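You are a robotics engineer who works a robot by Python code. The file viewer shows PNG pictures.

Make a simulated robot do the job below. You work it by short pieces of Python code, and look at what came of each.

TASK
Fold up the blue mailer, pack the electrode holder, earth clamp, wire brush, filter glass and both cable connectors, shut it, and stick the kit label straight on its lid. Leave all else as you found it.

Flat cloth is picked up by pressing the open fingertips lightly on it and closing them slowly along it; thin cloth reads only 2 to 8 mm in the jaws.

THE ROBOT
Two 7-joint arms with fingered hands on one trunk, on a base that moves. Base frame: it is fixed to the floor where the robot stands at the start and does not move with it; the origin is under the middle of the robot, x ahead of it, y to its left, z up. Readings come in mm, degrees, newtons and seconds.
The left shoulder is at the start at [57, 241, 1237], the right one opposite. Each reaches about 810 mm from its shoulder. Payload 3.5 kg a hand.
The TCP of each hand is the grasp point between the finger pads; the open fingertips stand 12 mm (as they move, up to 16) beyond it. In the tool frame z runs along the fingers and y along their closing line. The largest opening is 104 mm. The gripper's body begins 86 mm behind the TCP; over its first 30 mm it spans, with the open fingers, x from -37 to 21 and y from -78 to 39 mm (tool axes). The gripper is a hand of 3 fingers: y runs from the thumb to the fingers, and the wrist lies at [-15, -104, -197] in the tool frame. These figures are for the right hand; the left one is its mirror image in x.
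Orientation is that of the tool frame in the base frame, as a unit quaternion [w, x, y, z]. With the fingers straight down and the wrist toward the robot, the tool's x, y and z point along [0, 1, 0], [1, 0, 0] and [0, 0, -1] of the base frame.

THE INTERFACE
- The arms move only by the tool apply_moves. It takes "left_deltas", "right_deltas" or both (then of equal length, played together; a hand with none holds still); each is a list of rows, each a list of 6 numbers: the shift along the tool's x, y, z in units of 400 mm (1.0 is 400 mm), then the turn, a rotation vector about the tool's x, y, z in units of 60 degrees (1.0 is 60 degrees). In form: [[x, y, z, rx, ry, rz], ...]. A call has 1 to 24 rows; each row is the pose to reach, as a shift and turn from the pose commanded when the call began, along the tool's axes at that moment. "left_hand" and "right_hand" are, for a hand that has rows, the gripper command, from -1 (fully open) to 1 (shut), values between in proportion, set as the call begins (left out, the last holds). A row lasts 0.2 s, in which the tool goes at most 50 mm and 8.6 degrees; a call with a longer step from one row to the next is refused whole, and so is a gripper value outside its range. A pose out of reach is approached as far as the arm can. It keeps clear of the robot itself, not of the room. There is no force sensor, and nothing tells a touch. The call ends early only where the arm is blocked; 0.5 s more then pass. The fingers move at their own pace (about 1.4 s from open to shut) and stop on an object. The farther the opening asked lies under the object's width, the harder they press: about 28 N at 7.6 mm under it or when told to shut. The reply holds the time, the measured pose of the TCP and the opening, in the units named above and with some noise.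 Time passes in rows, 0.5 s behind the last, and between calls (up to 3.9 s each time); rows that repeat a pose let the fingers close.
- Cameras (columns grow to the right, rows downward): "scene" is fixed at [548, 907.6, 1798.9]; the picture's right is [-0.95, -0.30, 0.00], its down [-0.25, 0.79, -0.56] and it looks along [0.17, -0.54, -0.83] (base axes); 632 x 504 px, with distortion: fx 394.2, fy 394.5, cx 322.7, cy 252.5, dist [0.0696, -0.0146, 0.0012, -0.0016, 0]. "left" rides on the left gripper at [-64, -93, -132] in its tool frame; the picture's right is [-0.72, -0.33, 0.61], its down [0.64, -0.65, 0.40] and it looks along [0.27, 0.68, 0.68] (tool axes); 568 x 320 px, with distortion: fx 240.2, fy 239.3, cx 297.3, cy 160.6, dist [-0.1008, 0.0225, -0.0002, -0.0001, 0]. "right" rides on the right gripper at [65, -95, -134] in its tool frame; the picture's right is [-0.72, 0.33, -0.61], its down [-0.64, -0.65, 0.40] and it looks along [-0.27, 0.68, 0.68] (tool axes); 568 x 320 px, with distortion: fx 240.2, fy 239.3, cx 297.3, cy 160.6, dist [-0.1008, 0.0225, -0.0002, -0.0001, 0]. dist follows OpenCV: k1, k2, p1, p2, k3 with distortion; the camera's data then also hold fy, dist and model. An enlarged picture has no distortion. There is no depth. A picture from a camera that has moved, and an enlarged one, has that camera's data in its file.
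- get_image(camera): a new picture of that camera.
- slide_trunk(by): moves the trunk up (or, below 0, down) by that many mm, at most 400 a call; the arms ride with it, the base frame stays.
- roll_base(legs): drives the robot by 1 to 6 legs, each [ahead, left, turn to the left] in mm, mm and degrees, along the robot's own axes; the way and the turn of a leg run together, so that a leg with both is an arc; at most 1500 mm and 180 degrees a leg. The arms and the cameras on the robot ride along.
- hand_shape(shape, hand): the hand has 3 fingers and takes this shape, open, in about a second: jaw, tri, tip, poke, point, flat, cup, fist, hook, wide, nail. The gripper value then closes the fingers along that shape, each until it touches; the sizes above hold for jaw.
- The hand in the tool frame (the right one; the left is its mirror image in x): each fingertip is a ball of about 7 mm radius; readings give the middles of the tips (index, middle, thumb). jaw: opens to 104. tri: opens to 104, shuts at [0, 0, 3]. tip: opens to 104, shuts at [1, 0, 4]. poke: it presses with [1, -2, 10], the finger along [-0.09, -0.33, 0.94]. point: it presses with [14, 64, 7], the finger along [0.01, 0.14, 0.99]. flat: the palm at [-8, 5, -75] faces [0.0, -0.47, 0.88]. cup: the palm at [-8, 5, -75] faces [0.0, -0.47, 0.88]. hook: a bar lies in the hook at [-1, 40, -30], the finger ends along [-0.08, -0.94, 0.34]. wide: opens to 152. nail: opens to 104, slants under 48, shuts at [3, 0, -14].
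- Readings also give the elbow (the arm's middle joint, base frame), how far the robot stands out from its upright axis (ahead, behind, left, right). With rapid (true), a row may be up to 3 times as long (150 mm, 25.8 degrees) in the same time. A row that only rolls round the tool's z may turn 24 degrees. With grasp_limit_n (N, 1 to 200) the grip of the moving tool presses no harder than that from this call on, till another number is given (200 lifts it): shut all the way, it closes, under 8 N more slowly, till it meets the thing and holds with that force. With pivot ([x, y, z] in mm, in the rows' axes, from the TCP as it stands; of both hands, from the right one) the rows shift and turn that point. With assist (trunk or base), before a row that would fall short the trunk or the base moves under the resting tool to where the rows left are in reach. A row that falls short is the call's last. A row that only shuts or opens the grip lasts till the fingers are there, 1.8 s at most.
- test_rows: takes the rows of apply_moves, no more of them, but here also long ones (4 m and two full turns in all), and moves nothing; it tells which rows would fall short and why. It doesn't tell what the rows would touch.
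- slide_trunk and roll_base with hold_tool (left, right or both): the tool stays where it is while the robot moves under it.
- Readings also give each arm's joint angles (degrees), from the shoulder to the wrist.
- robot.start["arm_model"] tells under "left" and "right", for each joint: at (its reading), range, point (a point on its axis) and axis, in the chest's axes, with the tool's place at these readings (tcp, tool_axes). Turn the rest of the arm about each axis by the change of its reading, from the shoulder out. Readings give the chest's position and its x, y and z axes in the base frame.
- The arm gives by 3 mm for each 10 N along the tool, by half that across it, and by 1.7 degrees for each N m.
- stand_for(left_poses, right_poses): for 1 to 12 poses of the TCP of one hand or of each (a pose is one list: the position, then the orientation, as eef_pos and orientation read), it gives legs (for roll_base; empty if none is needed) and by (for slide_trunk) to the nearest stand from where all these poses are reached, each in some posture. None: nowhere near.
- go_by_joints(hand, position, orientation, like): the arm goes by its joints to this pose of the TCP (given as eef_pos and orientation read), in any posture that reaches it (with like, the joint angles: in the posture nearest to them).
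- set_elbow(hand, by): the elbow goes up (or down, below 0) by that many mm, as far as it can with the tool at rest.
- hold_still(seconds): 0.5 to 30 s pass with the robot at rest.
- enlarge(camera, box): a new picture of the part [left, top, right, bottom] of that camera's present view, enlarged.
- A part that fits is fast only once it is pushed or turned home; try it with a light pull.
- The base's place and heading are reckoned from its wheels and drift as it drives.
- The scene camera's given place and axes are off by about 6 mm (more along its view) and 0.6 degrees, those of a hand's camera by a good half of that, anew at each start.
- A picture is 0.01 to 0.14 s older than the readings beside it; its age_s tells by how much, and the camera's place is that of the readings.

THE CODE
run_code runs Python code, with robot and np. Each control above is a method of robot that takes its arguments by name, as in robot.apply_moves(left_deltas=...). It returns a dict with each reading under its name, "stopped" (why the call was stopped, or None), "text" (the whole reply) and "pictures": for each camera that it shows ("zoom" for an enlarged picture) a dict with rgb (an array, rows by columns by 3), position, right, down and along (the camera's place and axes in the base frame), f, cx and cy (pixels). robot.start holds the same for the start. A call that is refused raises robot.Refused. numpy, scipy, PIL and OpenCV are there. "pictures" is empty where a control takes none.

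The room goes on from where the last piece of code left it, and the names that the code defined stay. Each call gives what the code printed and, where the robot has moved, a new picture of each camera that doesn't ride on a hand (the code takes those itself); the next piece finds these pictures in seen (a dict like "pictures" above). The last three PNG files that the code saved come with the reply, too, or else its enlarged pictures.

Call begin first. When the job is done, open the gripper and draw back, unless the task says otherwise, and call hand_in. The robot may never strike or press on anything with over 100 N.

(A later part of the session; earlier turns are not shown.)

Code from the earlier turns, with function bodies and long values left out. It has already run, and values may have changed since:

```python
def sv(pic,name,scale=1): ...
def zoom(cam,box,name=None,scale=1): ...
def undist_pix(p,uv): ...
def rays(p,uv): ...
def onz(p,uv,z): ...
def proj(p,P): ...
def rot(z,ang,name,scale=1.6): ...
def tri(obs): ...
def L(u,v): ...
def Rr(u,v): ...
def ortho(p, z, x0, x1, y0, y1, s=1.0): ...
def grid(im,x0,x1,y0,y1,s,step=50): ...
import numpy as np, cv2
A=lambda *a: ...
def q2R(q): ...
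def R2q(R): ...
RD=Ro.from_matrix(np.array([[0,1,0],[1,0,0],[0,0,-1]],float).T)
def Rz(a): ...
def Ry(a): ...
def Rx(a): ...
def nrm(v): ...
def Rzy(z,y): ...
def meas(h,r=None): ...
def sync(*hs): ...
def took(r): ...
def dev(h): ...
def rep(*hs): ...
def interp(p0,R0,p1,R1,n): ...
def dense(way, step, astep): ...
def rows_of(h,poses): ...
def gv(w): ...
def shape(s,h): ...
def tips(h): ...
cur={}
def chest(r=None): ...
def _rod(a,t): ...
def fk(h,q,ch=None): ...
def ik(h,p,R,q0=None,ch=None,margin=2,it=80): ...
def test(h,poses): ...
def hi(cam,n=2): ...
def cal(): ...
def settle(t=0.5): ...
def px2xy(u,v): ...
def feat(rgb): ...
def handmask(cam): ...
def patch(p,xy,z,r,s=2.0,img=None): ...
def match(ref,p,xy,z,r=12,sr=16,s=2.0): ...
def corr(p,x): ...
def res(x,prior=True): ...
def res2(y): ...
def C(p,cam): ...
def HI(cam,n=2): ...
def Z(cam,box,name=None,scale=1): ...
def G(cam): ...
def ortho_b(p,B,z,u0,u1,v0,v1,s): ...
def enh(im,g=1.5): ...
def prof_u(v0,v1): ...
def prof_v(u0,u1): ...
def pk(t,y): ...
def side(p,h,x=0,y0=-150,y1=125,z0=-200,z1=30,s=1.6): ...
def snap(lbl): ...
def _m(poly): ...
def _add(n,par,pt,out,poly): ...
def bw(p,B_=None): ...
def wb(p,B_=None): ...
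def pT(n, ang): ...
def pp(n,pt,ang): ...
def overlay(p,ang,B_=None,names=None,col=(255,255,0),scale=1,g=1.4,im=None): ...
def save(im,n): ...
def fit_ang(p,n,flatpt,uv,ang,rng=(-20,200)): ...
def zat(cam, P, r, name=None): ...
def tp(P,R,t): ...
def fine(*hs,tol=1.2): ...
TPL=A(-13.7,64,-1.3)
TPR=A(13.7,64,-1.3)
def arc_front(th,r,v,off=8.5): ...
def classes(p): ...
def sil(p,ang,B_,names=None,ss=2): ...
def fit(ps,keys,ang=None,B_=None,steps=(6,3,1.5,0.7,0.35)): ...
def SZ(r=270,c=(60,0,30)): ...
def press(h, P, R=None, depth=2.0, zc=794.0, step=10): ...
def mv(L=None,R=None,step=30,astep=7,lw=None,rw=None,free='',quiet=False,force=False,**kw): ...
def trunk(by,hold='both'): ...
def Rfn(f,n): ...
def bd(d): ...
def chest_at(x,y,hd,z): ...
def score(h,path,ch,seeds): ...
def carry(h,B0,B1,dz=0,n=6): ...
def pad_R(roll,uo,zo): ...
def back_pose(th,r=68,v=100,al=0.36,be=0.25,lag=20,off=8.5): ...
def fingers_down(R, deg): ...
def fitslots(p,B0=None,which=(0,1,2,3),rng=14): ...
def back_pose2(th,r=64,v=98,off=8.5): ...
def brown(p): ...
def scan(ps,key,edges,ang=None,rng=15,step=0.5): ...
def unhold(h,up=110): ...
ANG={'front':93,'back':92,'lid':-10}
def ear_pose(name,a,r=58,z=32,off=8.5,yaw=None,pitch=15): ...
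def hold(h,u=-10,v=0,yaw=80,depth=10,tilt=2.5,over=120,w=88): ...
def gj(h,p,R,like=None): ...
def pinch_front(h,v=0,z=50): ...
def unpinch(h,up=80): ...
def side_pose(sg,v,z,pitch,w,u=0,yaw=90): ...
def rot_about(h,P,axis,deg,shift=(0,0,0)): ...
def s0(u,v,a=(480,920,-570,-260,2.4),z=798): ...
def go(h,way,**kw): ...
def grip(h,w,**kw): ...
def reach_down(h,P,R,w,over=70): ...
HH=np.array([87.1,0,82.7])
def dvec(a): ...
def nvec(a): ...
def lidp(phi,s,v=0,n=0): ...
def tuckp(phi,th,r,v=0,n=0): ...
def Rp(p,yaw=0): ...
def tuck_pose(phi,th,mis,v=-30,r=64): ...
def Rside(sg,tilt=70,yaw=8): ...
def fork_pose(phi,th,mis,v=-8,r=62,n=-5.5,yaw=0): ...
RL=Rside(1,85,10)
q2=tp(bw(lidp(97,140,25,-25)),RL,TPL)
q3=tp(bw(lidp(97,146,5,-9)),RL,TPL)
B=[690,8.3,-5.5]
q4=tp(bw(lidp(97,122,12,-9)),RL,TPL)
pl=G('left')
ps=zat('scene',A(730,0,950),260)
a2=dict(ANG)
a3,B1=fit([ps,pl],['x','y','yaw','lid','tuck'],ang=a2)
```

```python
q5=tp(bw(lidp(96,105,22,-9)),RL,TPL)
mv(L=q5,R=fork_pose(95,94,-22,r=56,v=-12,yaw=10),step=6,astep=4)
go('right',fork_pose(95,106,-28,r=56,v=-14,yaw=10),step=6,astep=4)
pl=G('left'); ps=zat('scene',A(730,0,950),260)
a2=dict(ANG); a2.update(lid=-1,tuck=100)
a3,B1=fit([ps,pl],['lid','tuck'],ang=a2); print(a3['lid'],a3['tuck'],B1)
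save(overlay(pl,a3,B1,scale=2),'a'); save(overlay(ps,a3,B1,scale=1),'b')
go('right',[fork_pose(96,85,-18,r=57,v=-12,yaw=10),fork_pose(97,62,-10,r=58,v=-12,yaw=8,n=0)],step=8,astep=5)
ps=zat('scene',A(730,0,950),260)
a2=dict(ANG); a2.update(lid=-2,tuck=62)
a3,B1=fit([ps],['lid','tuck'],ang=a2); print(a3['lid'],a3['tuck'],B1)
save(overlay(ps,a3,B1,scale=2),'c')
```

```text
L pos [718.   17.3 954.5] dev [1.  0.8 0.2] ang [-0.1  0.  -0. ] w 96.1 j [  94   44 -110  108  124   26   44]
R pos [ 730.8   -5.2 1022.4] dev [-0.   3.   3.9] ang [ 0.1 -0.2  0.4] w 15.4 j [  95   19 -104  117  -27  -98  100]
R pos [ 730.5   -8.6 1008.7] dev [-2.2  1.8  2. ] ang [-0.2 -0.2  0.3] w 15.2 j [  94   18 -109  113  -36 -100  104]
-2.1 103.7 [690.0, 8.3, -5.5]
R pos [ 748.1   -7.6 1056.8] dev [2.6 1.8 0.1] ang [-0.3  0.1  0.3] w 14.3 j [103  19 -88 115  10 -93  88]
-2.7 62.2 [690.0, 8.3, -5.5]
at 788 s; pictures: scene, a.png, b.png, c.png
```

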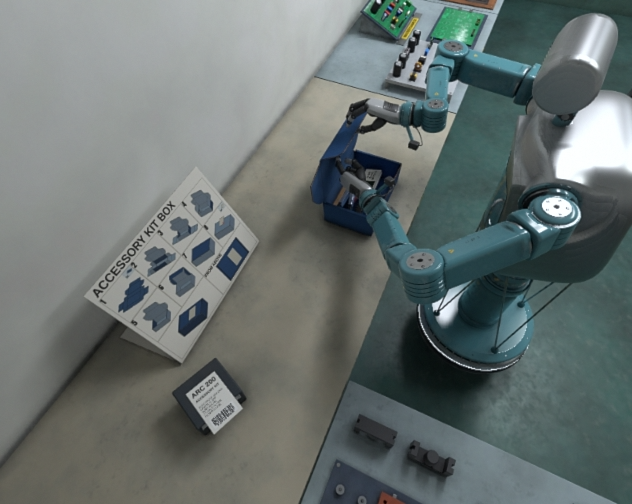

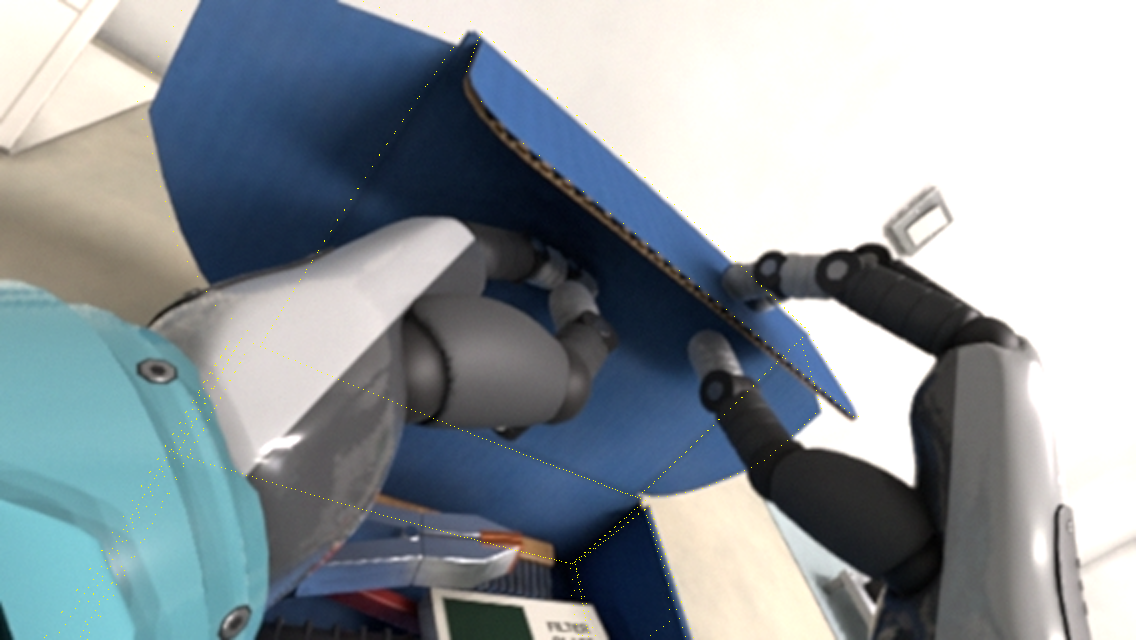

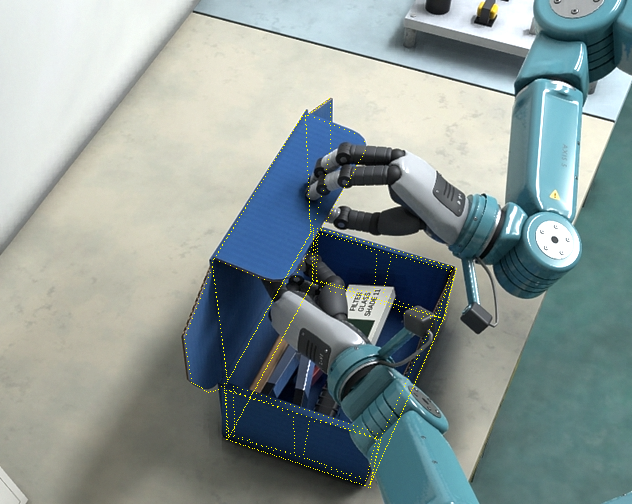

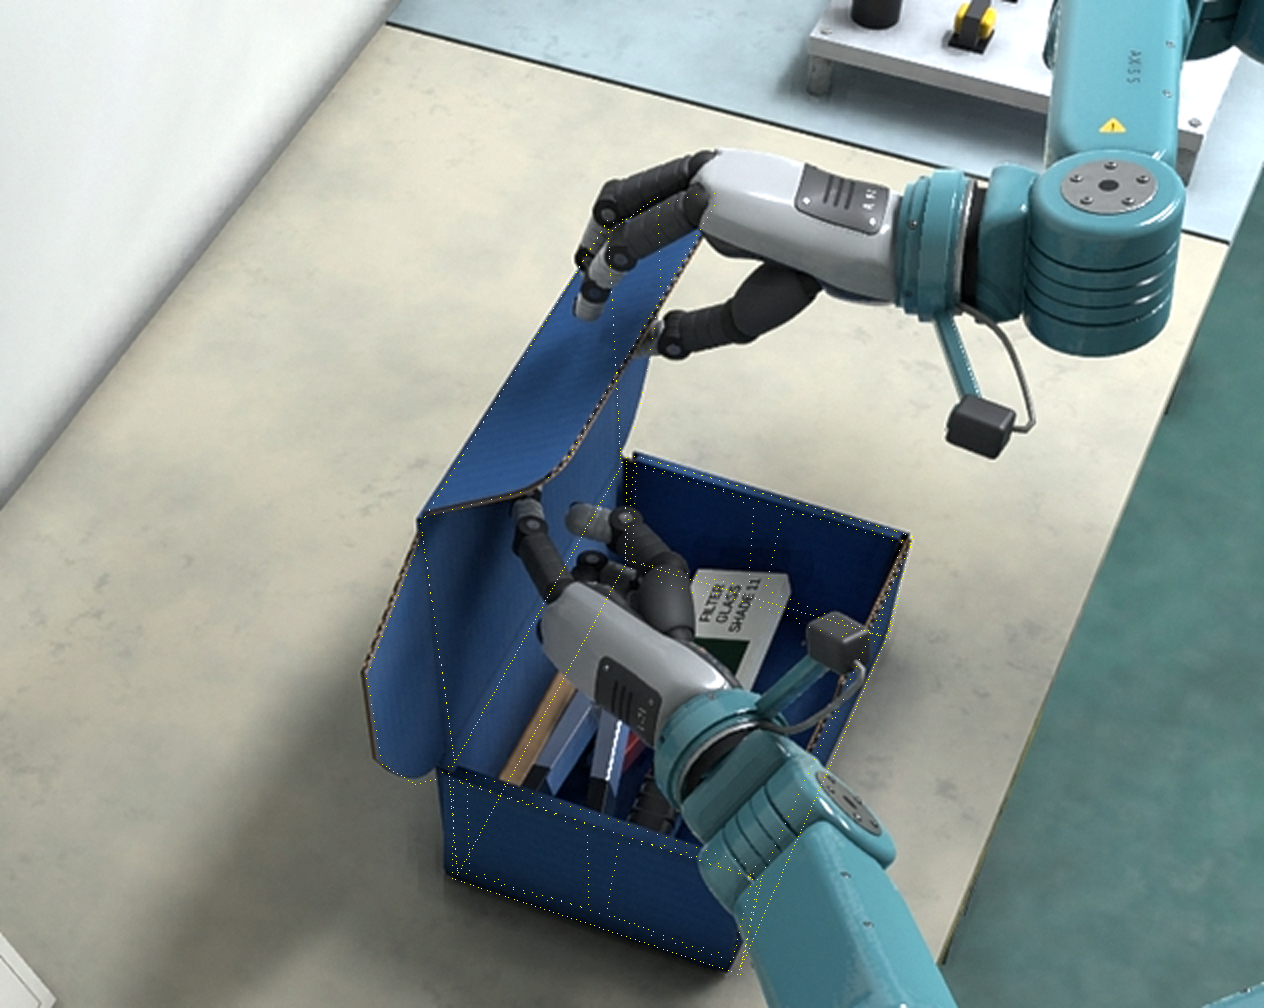

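```python
ANG['tuck']=62; ANG['lid']=-3
p,R=cur['right']
go('right',(p+R.apply([0,0,-50]),R),rw=30,step=15,quiet=True)
def flapp(sg,phi,th,s,r,n=0):
    e=A(0,sg,0)*np.cos(np.radians(th))-nvec(phi)*np.sin(np.radians(th))
    no=A(0,sg,0)*np.sin(np.radians(th))+nvec(phi)*np.cos(np.radians(th))
    return lidp(phi,s,sg*122.5)+r*e+n*no
RR=Rside(-1,65,0)
r1=tp(bw(flapp(-1,97,0,95,130,25)),RR,TPR); r2=tp(bw(flapp(-1,97,0,95,55,18)),RR,TPR)
way=[(A(690,-160,1080),Rz(20)*Ry(-30)*RD),(A(690,-270,1010),Rside(-1,35,0)),r1]
print(test('right',way+[r2]+[tp(bw(flapp(-1,97,t,95,55,8.5)),RR,TPR) for t in (0,30,60,100)]))
RL=Rside(1,80,12)
print(test('left',[tp(bw(lidp(97,95,0,-20)),RL,TPL),tp(bw(lidp(97,95,-88,-20)),RL,TPL),tp(bw(lidp(97,95,-88,-9)),RL,TPL)]))
```

```text
every row is in reach
right fingertips at the last pose, as now bent (base frame): [[682.0, -111.0, 955.0], [681.0, -118.0, 940.0], [637.0, -110.0, 950.0]]
every row is in reach
left fingertips at the last pose, as now bent (base frame): [[769.0, -90.0, 958.0], [694.0, -38.0, 945.0], [735.0, -67.0, 966.0]]
at 789 s; pictures: scene
```

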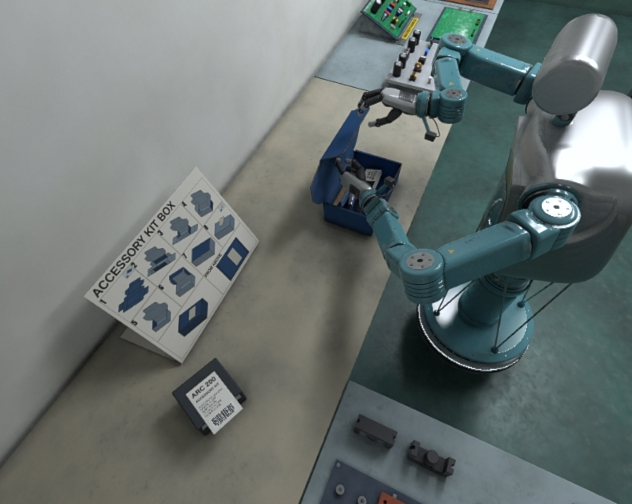

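```python
go('right',way[:2],quiet=True)
shape('point','right')
mv(L=[tp(bw(lidp(97,98,0,-22)),RL,TPL),tp(bw(lidp(97,95,-88,-20)),RL,TPL)],R=[cur['right'],r1],quiet=True)
sync('left','right')
mv(L=tp(bw(lidp(97,95,-88,-10)),RL,TPL),R=r2,step=15)
pr=G('right'); pl=G('left'); ps=zat('scene',A(730,-30,930),260)
save(overlay(pr,ANG,scale=2),'a'); save(overlay(pl,ANG,scale=2),'b'); save(overlay(ps,ANG,scale=1),'c')
```

```text
L pos [706.2 -94.  943.9] dev [ 0.  -0.  -0.6] ang [ 0.1 -0.2 -0.3] w 96.1 j [ 101   23 -117  105  151   40   25]
R pos [ 726.1 -177.9  940.6] dev [ 1.3  0.1 -1.2] ang [-0.1 -0.1  0.2] w 96.0 j [ 87  67 -90 106 109  -9  44]
at 797 s; pictures: scene, a.png, b.png, c.png
```

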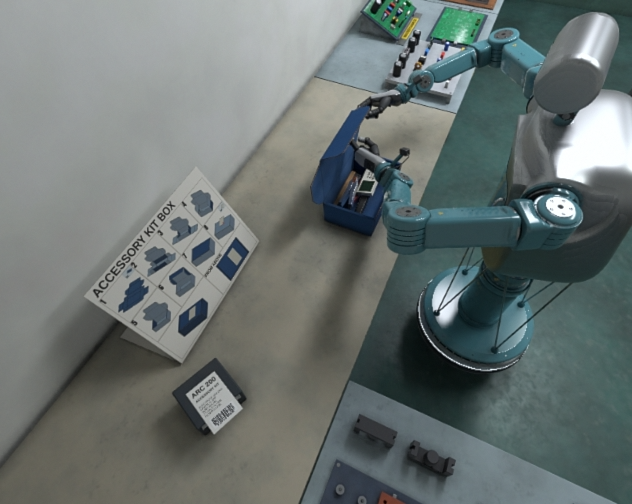

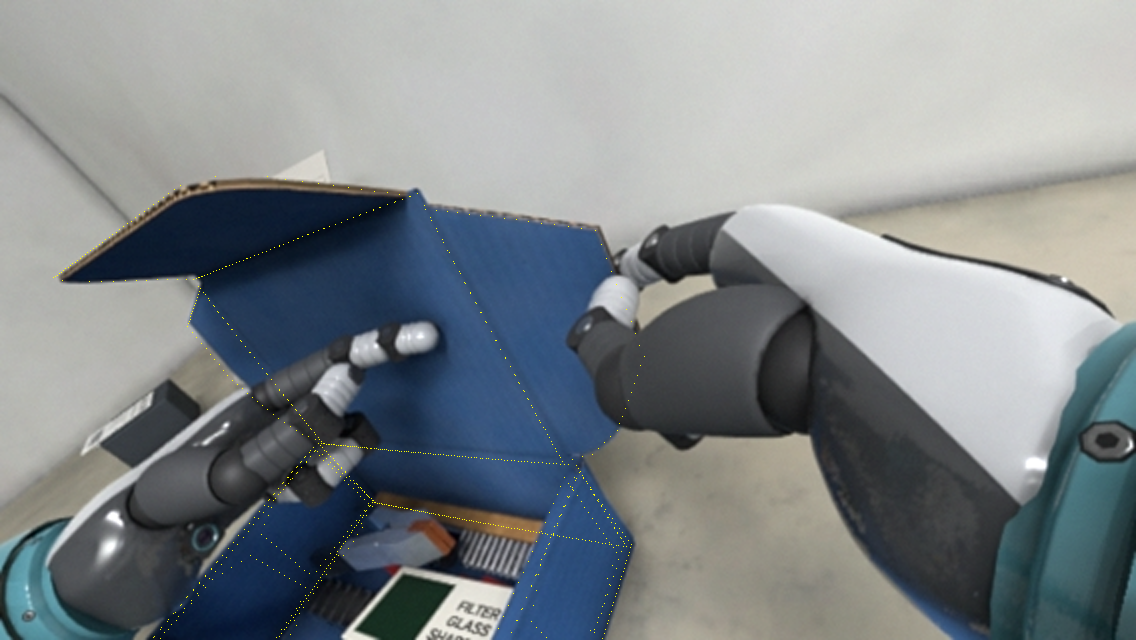

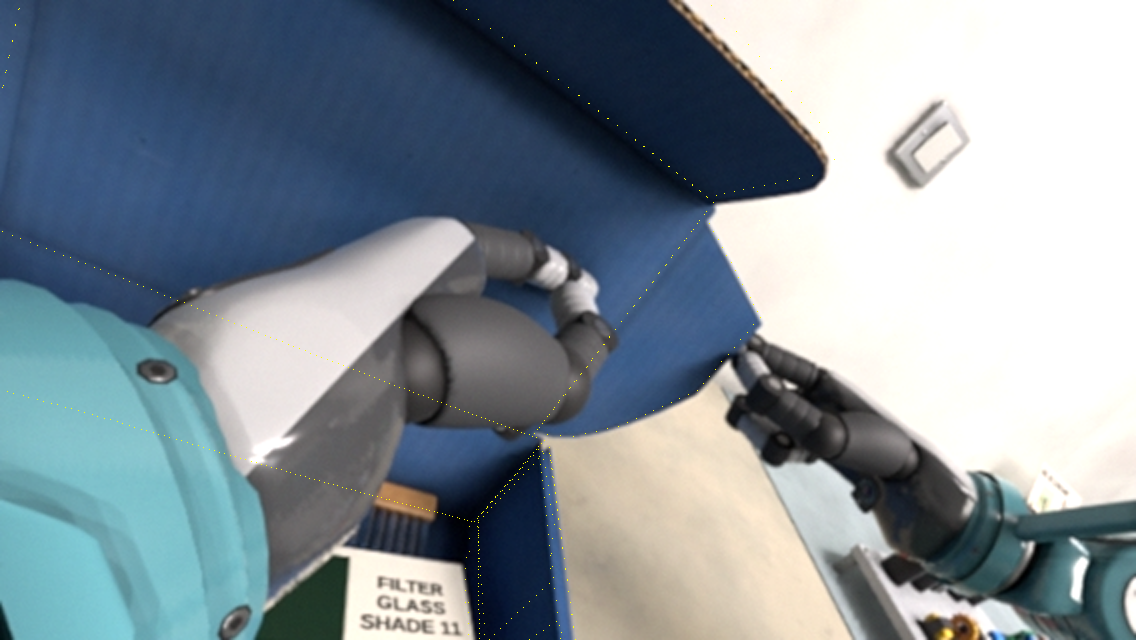

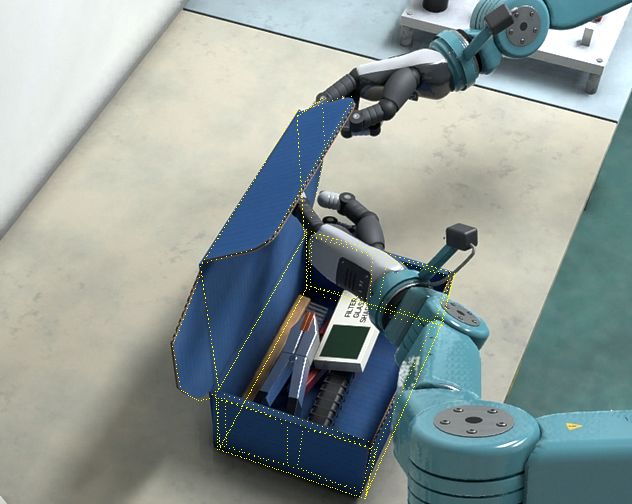

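```python
def fpose(sg,th,R,T,phi=96.5,s=95,r=55,n=8.5): return tp(bw(flapp(sg,phi,th,s,r,n)),R,T)
go('right',[fpose(-1,t,RR,TPR) for t in (0,15,30,45,60)],step=8)
pr=G('right'); a2=dict(ANG); a2['dr']=58; save(overlay(pr,a2,scale=2),'a')
go('right',[fpose(-1,t,RR,TPR) for t in (75,90,102)],step=8)
pr=G('right'); pl=G('left'); ps=zat('scene',A(730,-30,930),260)
a2['dr']=100
a3,B1=fit([pl,pr],['lid','dr'],ang=a2); print(a3['lid'],a3['dr'])
save(overlay(pl,a3,scale=2),'b'); save(overlay(ps,a3,scale=1),'c')
```

```text
R pos [ 665.3 -154.6  948. ] dev [ 0.  -2.6 -1. ] ang [ 0.   0.1 -0.5] w 0.0 j [ 76  73 -79 123  50 -13 101]
R pos [ 658.  -112.7  948.9] dev [ 1.1  0.4 -1.5] ang [-0.   0.  -0.4] w 95.8 j [ 71  67 -74 127  35 -22 115]
-1.1 109.0
at 801 s; pictures: scene, a.png, b.png, c.png
```

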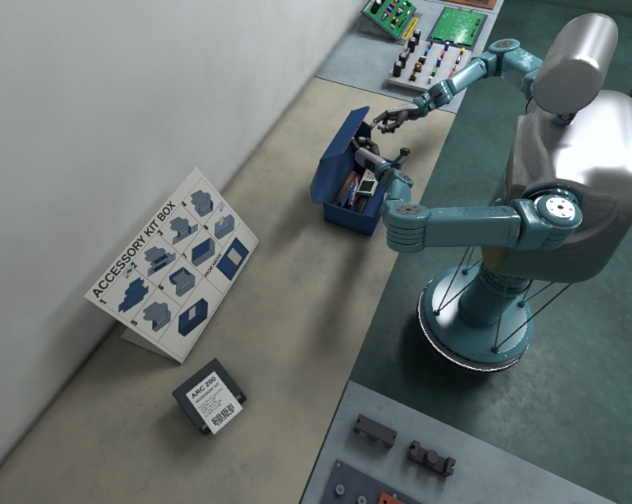

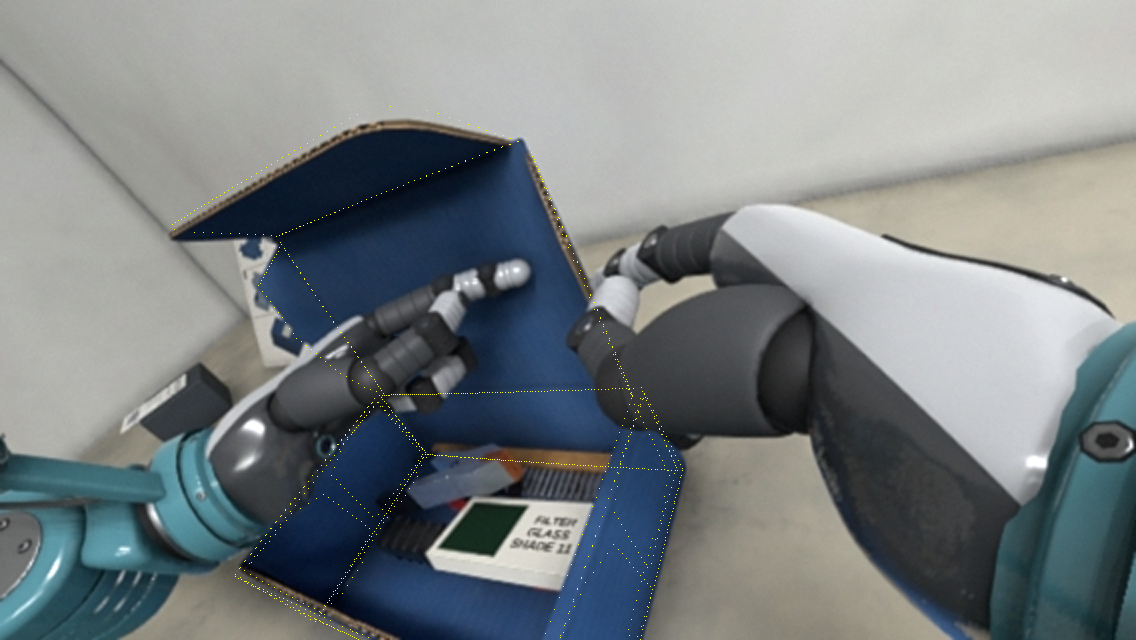

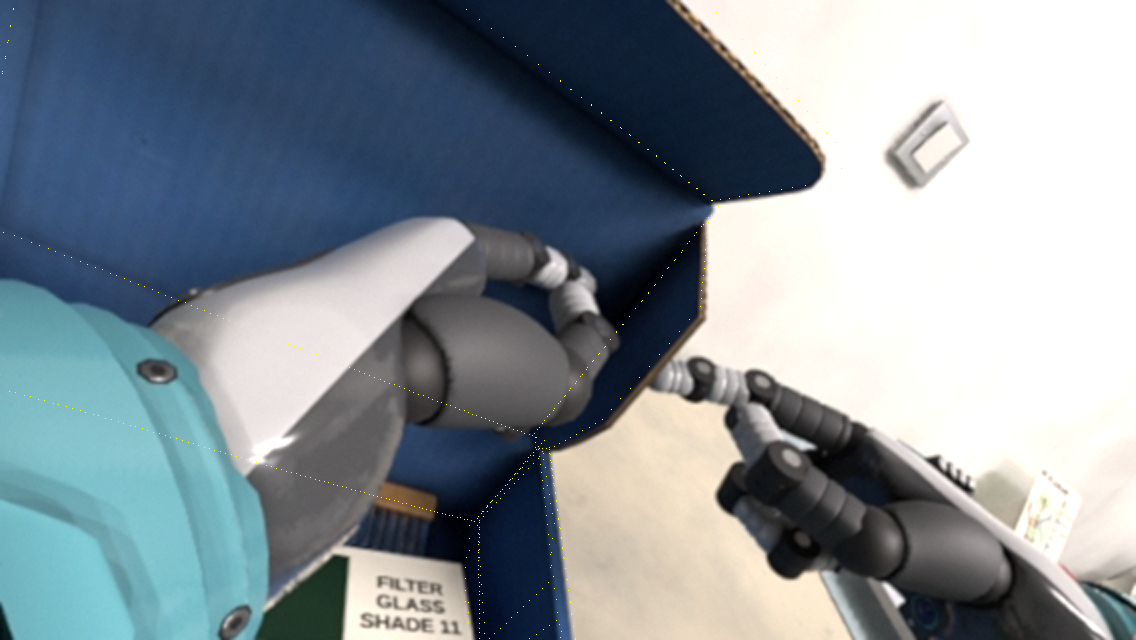

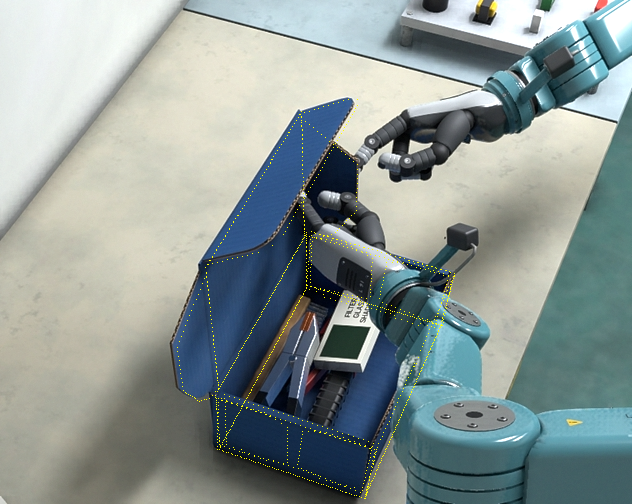

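```python
go('right',[fpose(-1,t,RR,TPR) for t in (85,70,55)]+[fpose(-1,50,RR,TPR,n=25)],step=10,quiet=True)
pl=G('left'); ps=zat('scene',A(730,-30,930),260)
a2=dict(ANG); a2['dr']=60
a3,B1=fit([pl,ps],['lid','dr','tuck'],ang=a2); print(a3['lid'],a3['dr'],a3['tuck'])
save(overlay(pl,a3,scale=2),'a')
RL2=Rside(1,65,0); RR2=Rside(-1,80,14)
lw_=[tp(bw(lidp(97,95,-60,-35)),RL,TPL),tp(bw(lidp(97,95,120,-45)),RL,TPL),tp(bw(flapp(1,97,0,95,125,-35)),RL2,TPL),tp(bw(flapp(1,97,0,95,115,20)),RL2,TPL),tp(bw(flapp(1,97,0,95,55,18)),RL2,TPL)]
print(test('left',lw_+[fpose(1,t,RL2,TPL) for t in (0,30,60,100)]))
rw_=[tp(bw(lidp(97,95,-185,-100)),RR,TPR),tp(bw(lidp(97,95,-90,-100)),RR2,TPR),tp(bw(lidp(97,95,88,-50)),RR2,TPR),tp(bw(lidp(97,95,88,-10)),RR2,TPR)]
print(test('right',rw_))
for q in rw_: print(wb(q[0]+q[1].apply([-15,-104,-197])))
```

```text
-4.5 71.0 71.3
every row is in reach
left fingertips at the last pose, as now bent (base frame): [[743.0, 124.0, 963.0], [680.0, 192.0, 965.0], [714.0, 150.0, 977.0]]
right hand would fall short: row 3 (row 3: the arm would meet the other arm; short by 29.0 mm and 0.0 degrees; another posture of the arm reaches the last pose; with assist the robot looks for a place from which the rows are in reach)
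right fingertips at the last pose, as now bent (base frame): [[787.0, 89.0, 957.0], [700.0, 55.0, 944.0], [748.0, 75.0, 965.0]]
[-168.6 -374.5  245.9]
[-211.4 -241.2  194.9]
[-161.8  -63.2  188.8]
[-122.1  -63.2  183.9]
at 804 s; pictures: scene, a.png
```

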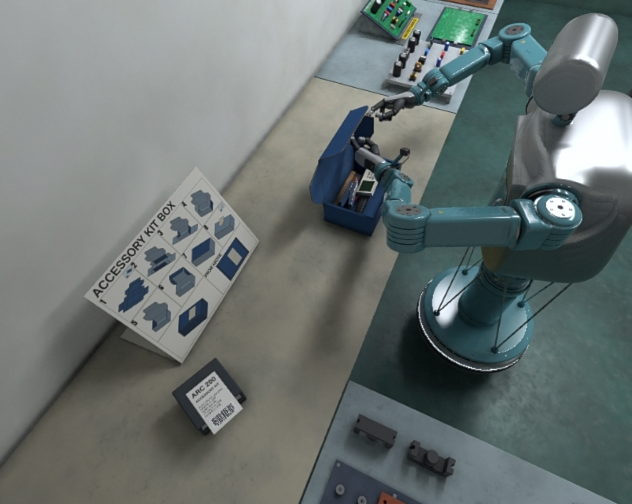

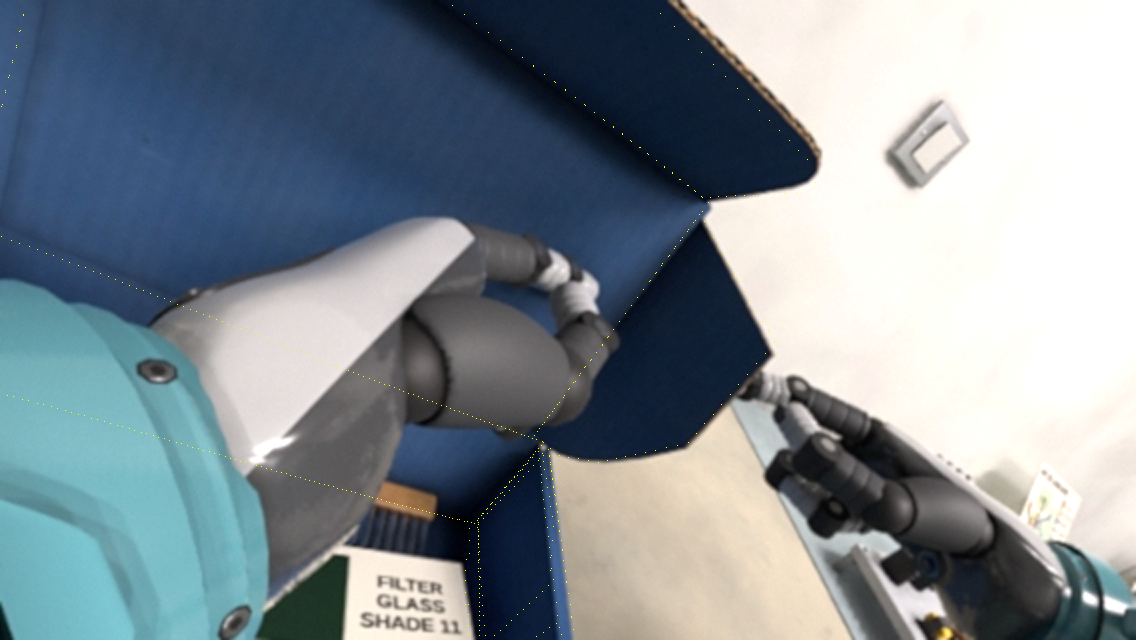

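```python
ANG.update(lid=-3.5,dr=67,tuck=66)
go('left',lw_[:4],quiet=True); sync('left')
go('right',[tp(bw(lidp(97,95,-185,-60)),RR,TPR)]+rw_[:3],quiet=True); sync('right')
mv(L=lw_[4],R=rw_[3],step=15)
pr=G('right'); pl=G('left'); ps=zat('scene',A(730,30,930),260)
save(overlay(pr,ANG,scale=2),'a'); save(overlay(ps,ANG,scale=1),'c')
```

```text
L pos [759.5 183.8 940.8] dev [-0.3 -0.7 -1. ] ang [0.3 0.1 0.3] w 0.0 j [ 114   54 -127   86   18   26  144]
R pos [728.3 109.5 943.6] dev [ 2.2  1.8 -0.9] ang [-0.  -0.1  0.1] w 95.8 j [ 58  15 -67 103 -13 -46 144]
at 812 s; pictures: scene, a.png, c.png
```

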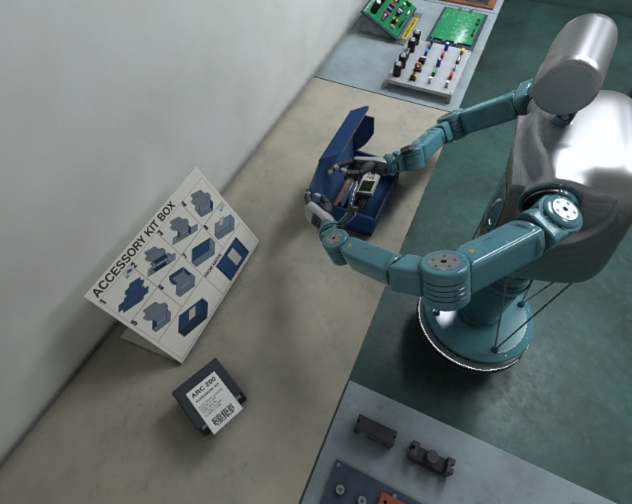

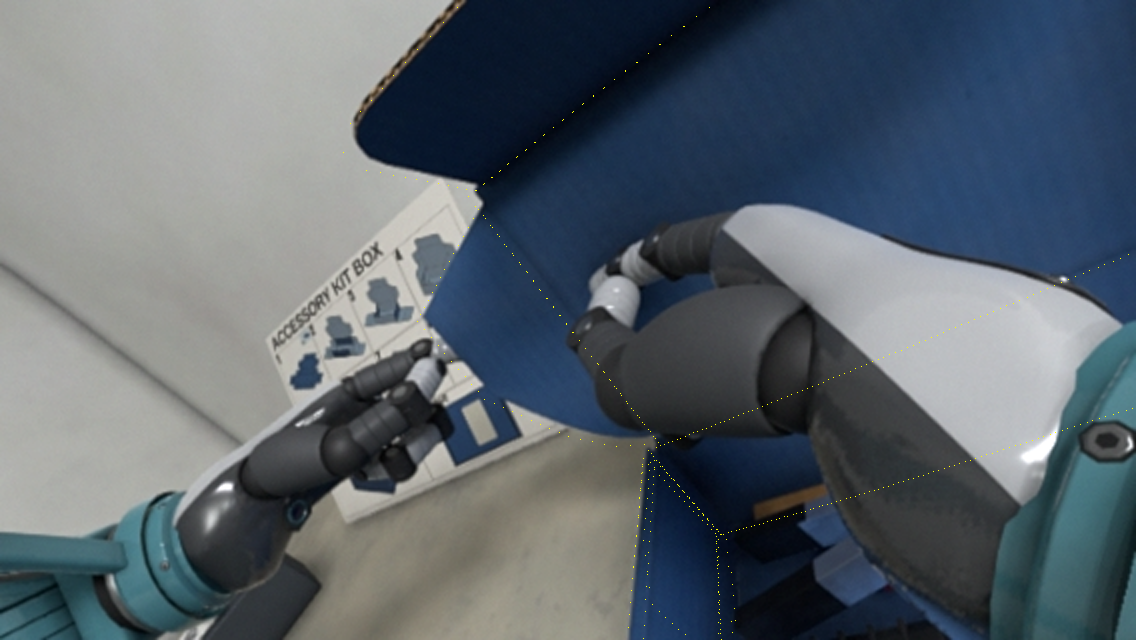

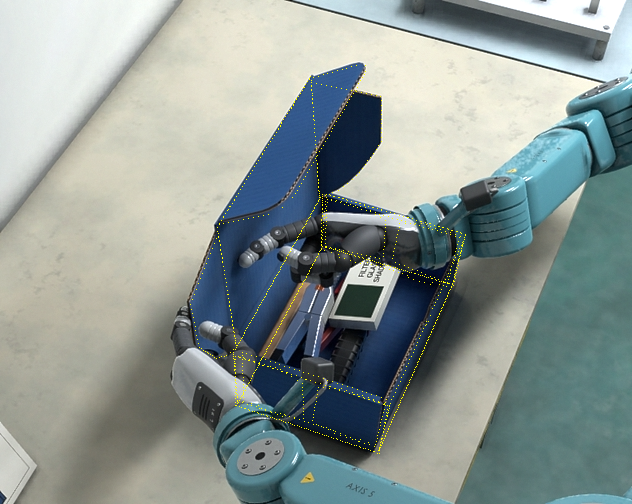

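```python
go('left',[fpose(1,t,RL2,TPL) for t in (0,15,30,45,60,75,90,102)],step=8)
pr=G('right'); ps=zat('scene',A(730,30,930),260)
a2=dict(ANG); a2['dl']=100
a3,B1=fit([pr],['lid','dl'],ang=a2); print(a3['lid'],a3['dl'])
save(overlay(pr,a3,scale=2),'a')
go('left',[fpose(1,t,RL2,TPL) for t in (85,70,55)]+[fpose(1,50,RL2,TPL,n=30)],step=10,quiet=True)
pr=G('right')
a2['dl']=62
a3,B1=fit([pr],['lid','dl'],ang=a2); print(a3['lid'],a3['dl'])
save(overlay(pr,a3,scale=2),'b')
go('right',[rw_[2],rw_[1],tp(bw(lidp(97,95,-215,-100)),RR,TPR)],quiet=True)
ps=zat('scene',A(730,0,930),260); save(overlay(ps,a3,scale=2),'c')
```

```text
L pos [682.2 133.  949.8] dev [ 1.6 -0.8 -0.6] ang [0.3 0.1 0.5] w 96.1 j [ 116   63 -124  112   18    7  141]
-5.4 104.0
-3.1 42.5
at 823 s; pictures: scene, a.png, b.png, c.png
```

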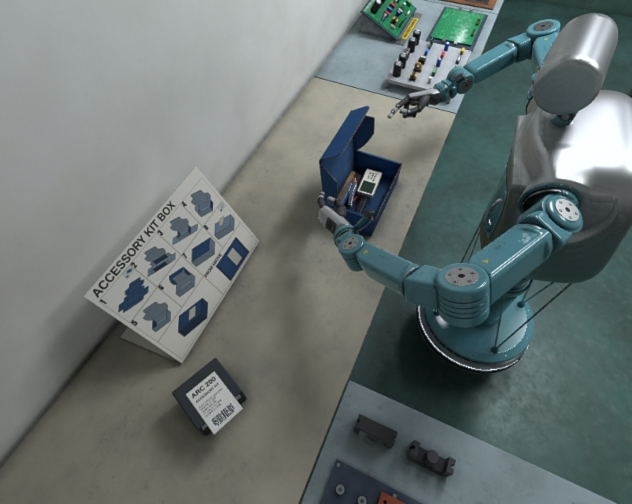

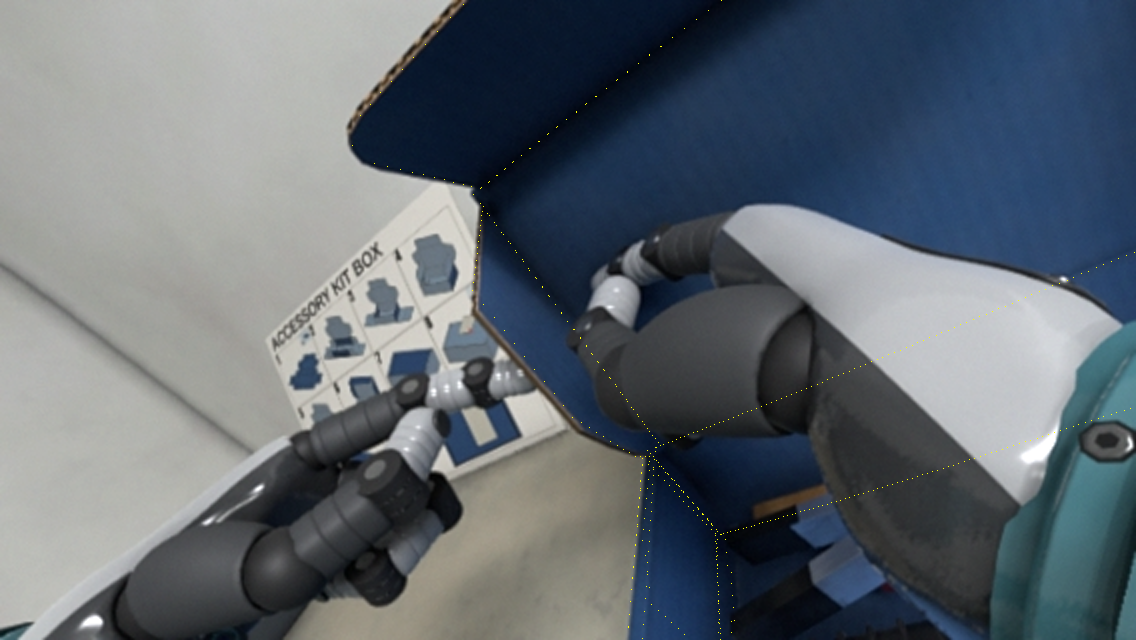

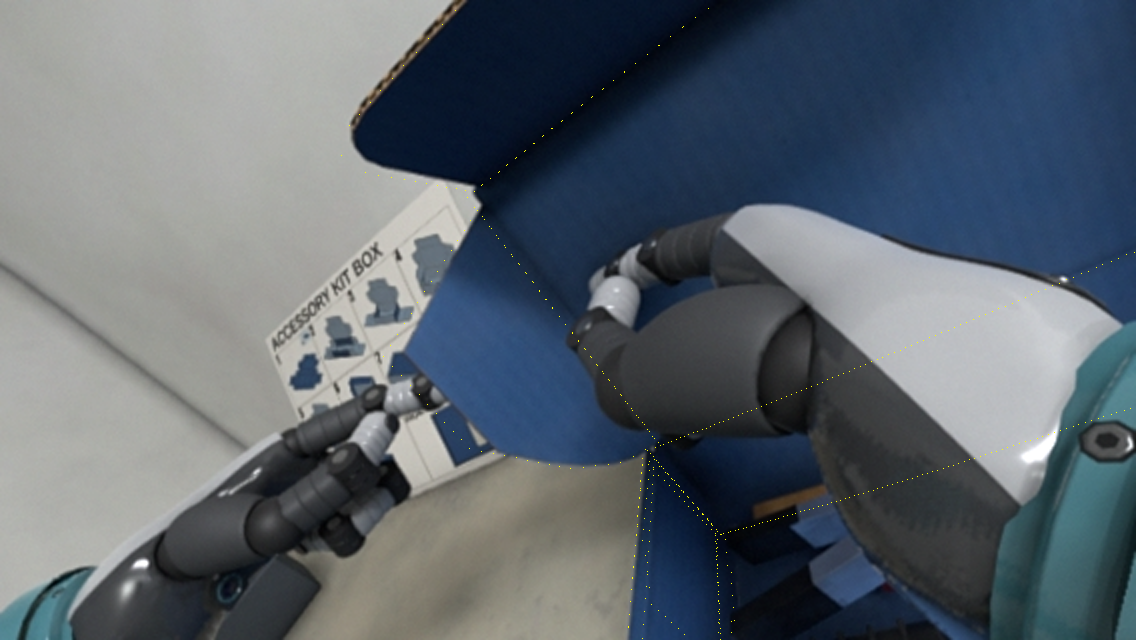

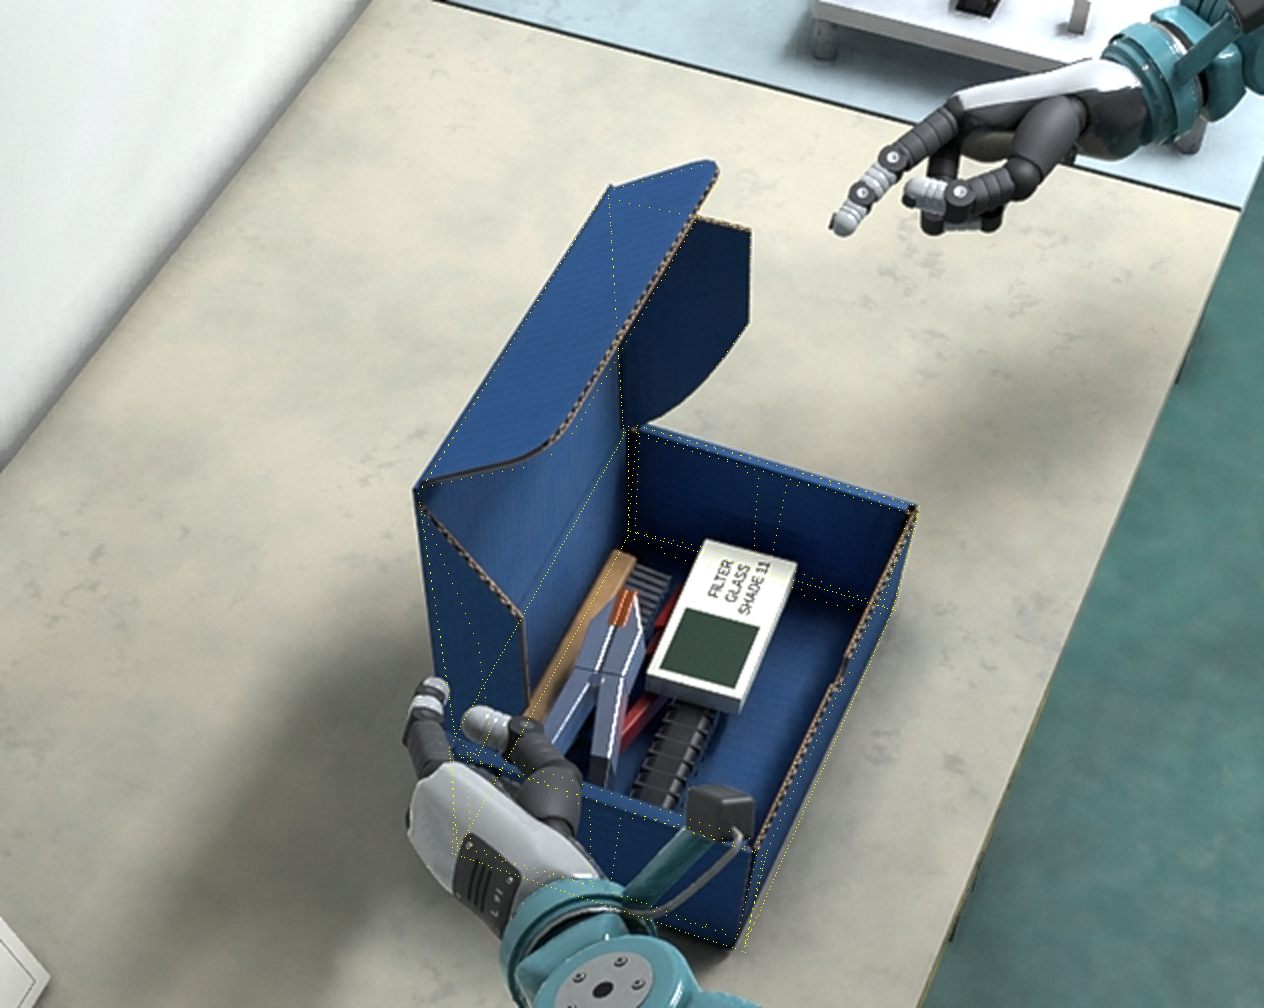

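```python
ANG.update(dl=60,dr=66,tuck=66,lid=-3)
def corner(sg,phi,th=96,s=112,r=45,psi=26,tilt=50,w=46,out=0,back=0):
    R=Rz(B[2])*Ry(phi-90)*Rz(-sg*psi)*Rx(-sg*tilt)*RD
    P=flapp(sg,phi,th,s,r,8.5)+A(0,sg*out,0)+back*nvec(phi)
    return tp(bw(P),R,A(0,-(w/2+8),3))
def inlid(P,phi):
    d=wb(P)-HH; return np.round([d@dvec(phi),d[1],d@nvec(phi)],1)
for sg,h in [(1,'left'),(-1,'right')]:
    seq=[corner(sg,97,55,out=45),corner(sg,97,55),corner(sg,97,96)]+[corner(sg,p) for p in (85,70,55,42,33)]
    for q,ph in zip(seq,[97,97,97,85,70,55,42,33]):
        print(h,ph,'wrist',q[0]+q[1].apply([15*sg,-104,-197]),'idx',inlid(q[0]+q[1].apply([-6*sg,30,4]),ph),'mid',inlid(q[0]+q[1].apply([11*sg,30,4]),ph))
    print(test(h,seq))
```

```text
left 97 wrist [ 814.9  376.7 1093.3] idx [116.  169.4  20.8] mid [102.9 179.2  25.6]
left 97 wrist [ 810.6  331.9 1093.3] idx [116.  124.4  20.8] mid [102.9 134.2  25.6]
left 97 wrist [ 794.3  304.3 1094.9] idx [116.   95.4   7.2] mid [102.9 105.2  11.9]
left 85 wrist [ 746.5  308.9 1087.4] idx [116.   95.4   7.2] mid [102.9 105.2  11.9]
left 70 wrist [ 690.6  314.3 1064.3] idx [116.   95.4   7.2] mid [102.9 105.2  11.9]
left 55 wrist [ 642.6  318.9 1027.5] idx [116.   95.4   7.2] mid [102.9 105.2  11.9]
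left 42 wrist [609.9 322.  986.4] idx [116.   95.4   7.2] mid [102.9 105.2  11.9]
left 33 wrist [593.1 323.7 954. ] idx [116.   95.4   7.2] mid [102.9 105.2  11.9]
left hand would fall short: row 1 (row 1: the arm is stretched; short by 5.0 mm and 1.0 degrees; another posture of the arm reaches the last pose; with assist the robot looks for a place from which the rows are in reach)
left fingertips at the last pose, as now bent (base frame): [[700.0, 87.0, 958.0], [673.0, 173.0, 938.0], [675.0, 119.0, 953.0]]
right 97 wrist [ 742.3 -377.1 1093.3] idx [ 116.  -169.4   20.8] mid [ 102.9 -179.2   25.6]
right 97 wrist [ 746.6 -332.3 1093.3] idx [ 116.  -124.4   20.8] mid [ 102.9 -134.2   25.6]
right 97 wrist [ 735.9 -302.1 1094.9] idx [116.  -95.4   7.2] mid [ 102.9 -105.2   11.9]
right 85 wrist [ 688.1 -297.5 1087.4] idx [116.  -95.4   7.2] mid [ 102.9 -105.2   11.9]
right 70 wrist [ 632.2 -292.2 1064.3] idx [116.  -95.4   7.2] mid [ 102.9 -105.2   11.9]
right 55 wrist [ 584.2 -287.5 1027.5] idx [116.  -95.4   7.2] mid [ 102.9 -105.2   11.9]
right 42 wrist [ 551.5 -284.4  986.4] idx [116.  -95.4   7.2] mid [ 102.9 -105.2   11.9]
right 33 wrist [ 534.7 -282.8  954. ] idx [116.  -95.4   7.2] mid [ 102.9 -105.2   11.9]
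every row is in reach
right fingertips at the last pose, as now bent (base frame): [[686.0, -69.0, 960.0], [643.0, -150.0, 939.0], [656.0, -97.0, 953.0]]
at 823 s; pictures: scene
```

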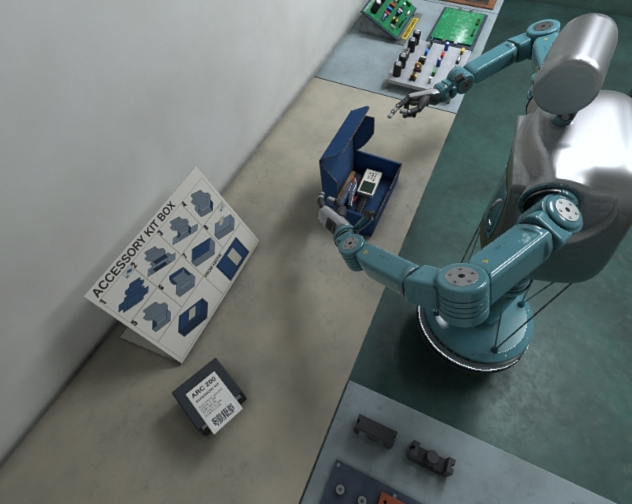

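```python
def corner(sg,phi,th=96,s=112,r=45,psi=26,tilt=50,w=46,out=0,back=0):
    rot=phi-90-np.clip((phi-55)/42,0,1)*16
    R=Rz(B[2])*Ry(rot)*Rz(-sg*psi)*Rx(-sg*tilt)*RD
    P=flapp(sg,phi,th,s,r,8.5)+A(0,sg*out,0)+back*nvec(phi)
    return tp(bw(P),R,A(0,-(w/2+8),3))
for sg,h in [(1,'left'),(-1,'right')]:
    seq=[corner(sg,97,55,out=70),corner(sg,97,55),corner(sg,97,96)]+[corner(sg,p) for p in (85,70,55,42,33)]
    for q,ph in zip(seq,[97,97,97,85,70,55,42,33]):
        if sg==1: print(h,ph,'idx',inlid(q[0]+q[1].apply([-6*sg,30,4]),ph),'mid',inlid(q[0]+q[1].apply([11*sg,30,4]),ph))
    print(test(h,seq))
p,R=cur['left']; go('left',(p+A(0,75,15),R),quiet=True)
p,R=cur['right']; go('right',(p+A(0,-40,15),R),quiet=True)
shape('jaw','left'); shape('jaw','right')
mv(L=corner(1,97,55,out=70),R=corner(-1,97,55,out=70),lw=46,rw=46)
pr=G('right'); pl=G('left'); ps=zat('scene',A(730,0,930),280)
save(overlay(pl,ANG,scale=2),'a'); save(overlay(pr,ANG,scale=2),'b'); save(overlay(ps,ANG,scale=1),'c')
```

```text
left 97 idx [130.4 194.4  17.7] mid [119.2 204.2  25.9]
left 97 idx [130.4 124.4  17.7] mid [119.2 134.2  25.9]
left 97 idx [130.4  95.4   4. ] mid [119.2 105.2  12.2]
left 85 idx [126.3  95.4   5.3] mid [114.5 105.2  12.6]
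left 70 idx [121.2  95.4   6.5] mid [108.7 105.2  12.6]
left 55 idx [116.   95.4   7.2] mid [102.9 105.2  11.9]
left 42 idx [116.   95.4   7.2] mid [102.9 105.2  11.9]
left 33 idx [116.   95.4   7.2] mid [102.9 105.2  11.9]
every row is in reach
left fingertips at the last pose, as now bent (base frame): [[700.0, 87.0, 958.0], [673.0, 173.0, 938.0], [675.0, 119.0, 953.0]]
every row is in reach
right fingertips at the last pose, as now bent (base frame): [[686.0, -69.0, 960.0], [643.0, -150.0, 939.0], [656.0, -97.0, 953.0]]
L pos [804.6 211.5 982.7] dev [-2.7 -0.2 -1.5] ang [ 0.4 -0.   0.2] w 44.6 j [ 113   34 -126   41    4   67  141]
R pos [ 767.9 -211.6  984.9] dev [1.6 2.2 0.7] ang [ 0.2 -0.1  0.3] w 46.2 j [ 80  51 -56  76 118 -57   1]
at 829 s; pictures: scene, a.png, b.png, c.png
```

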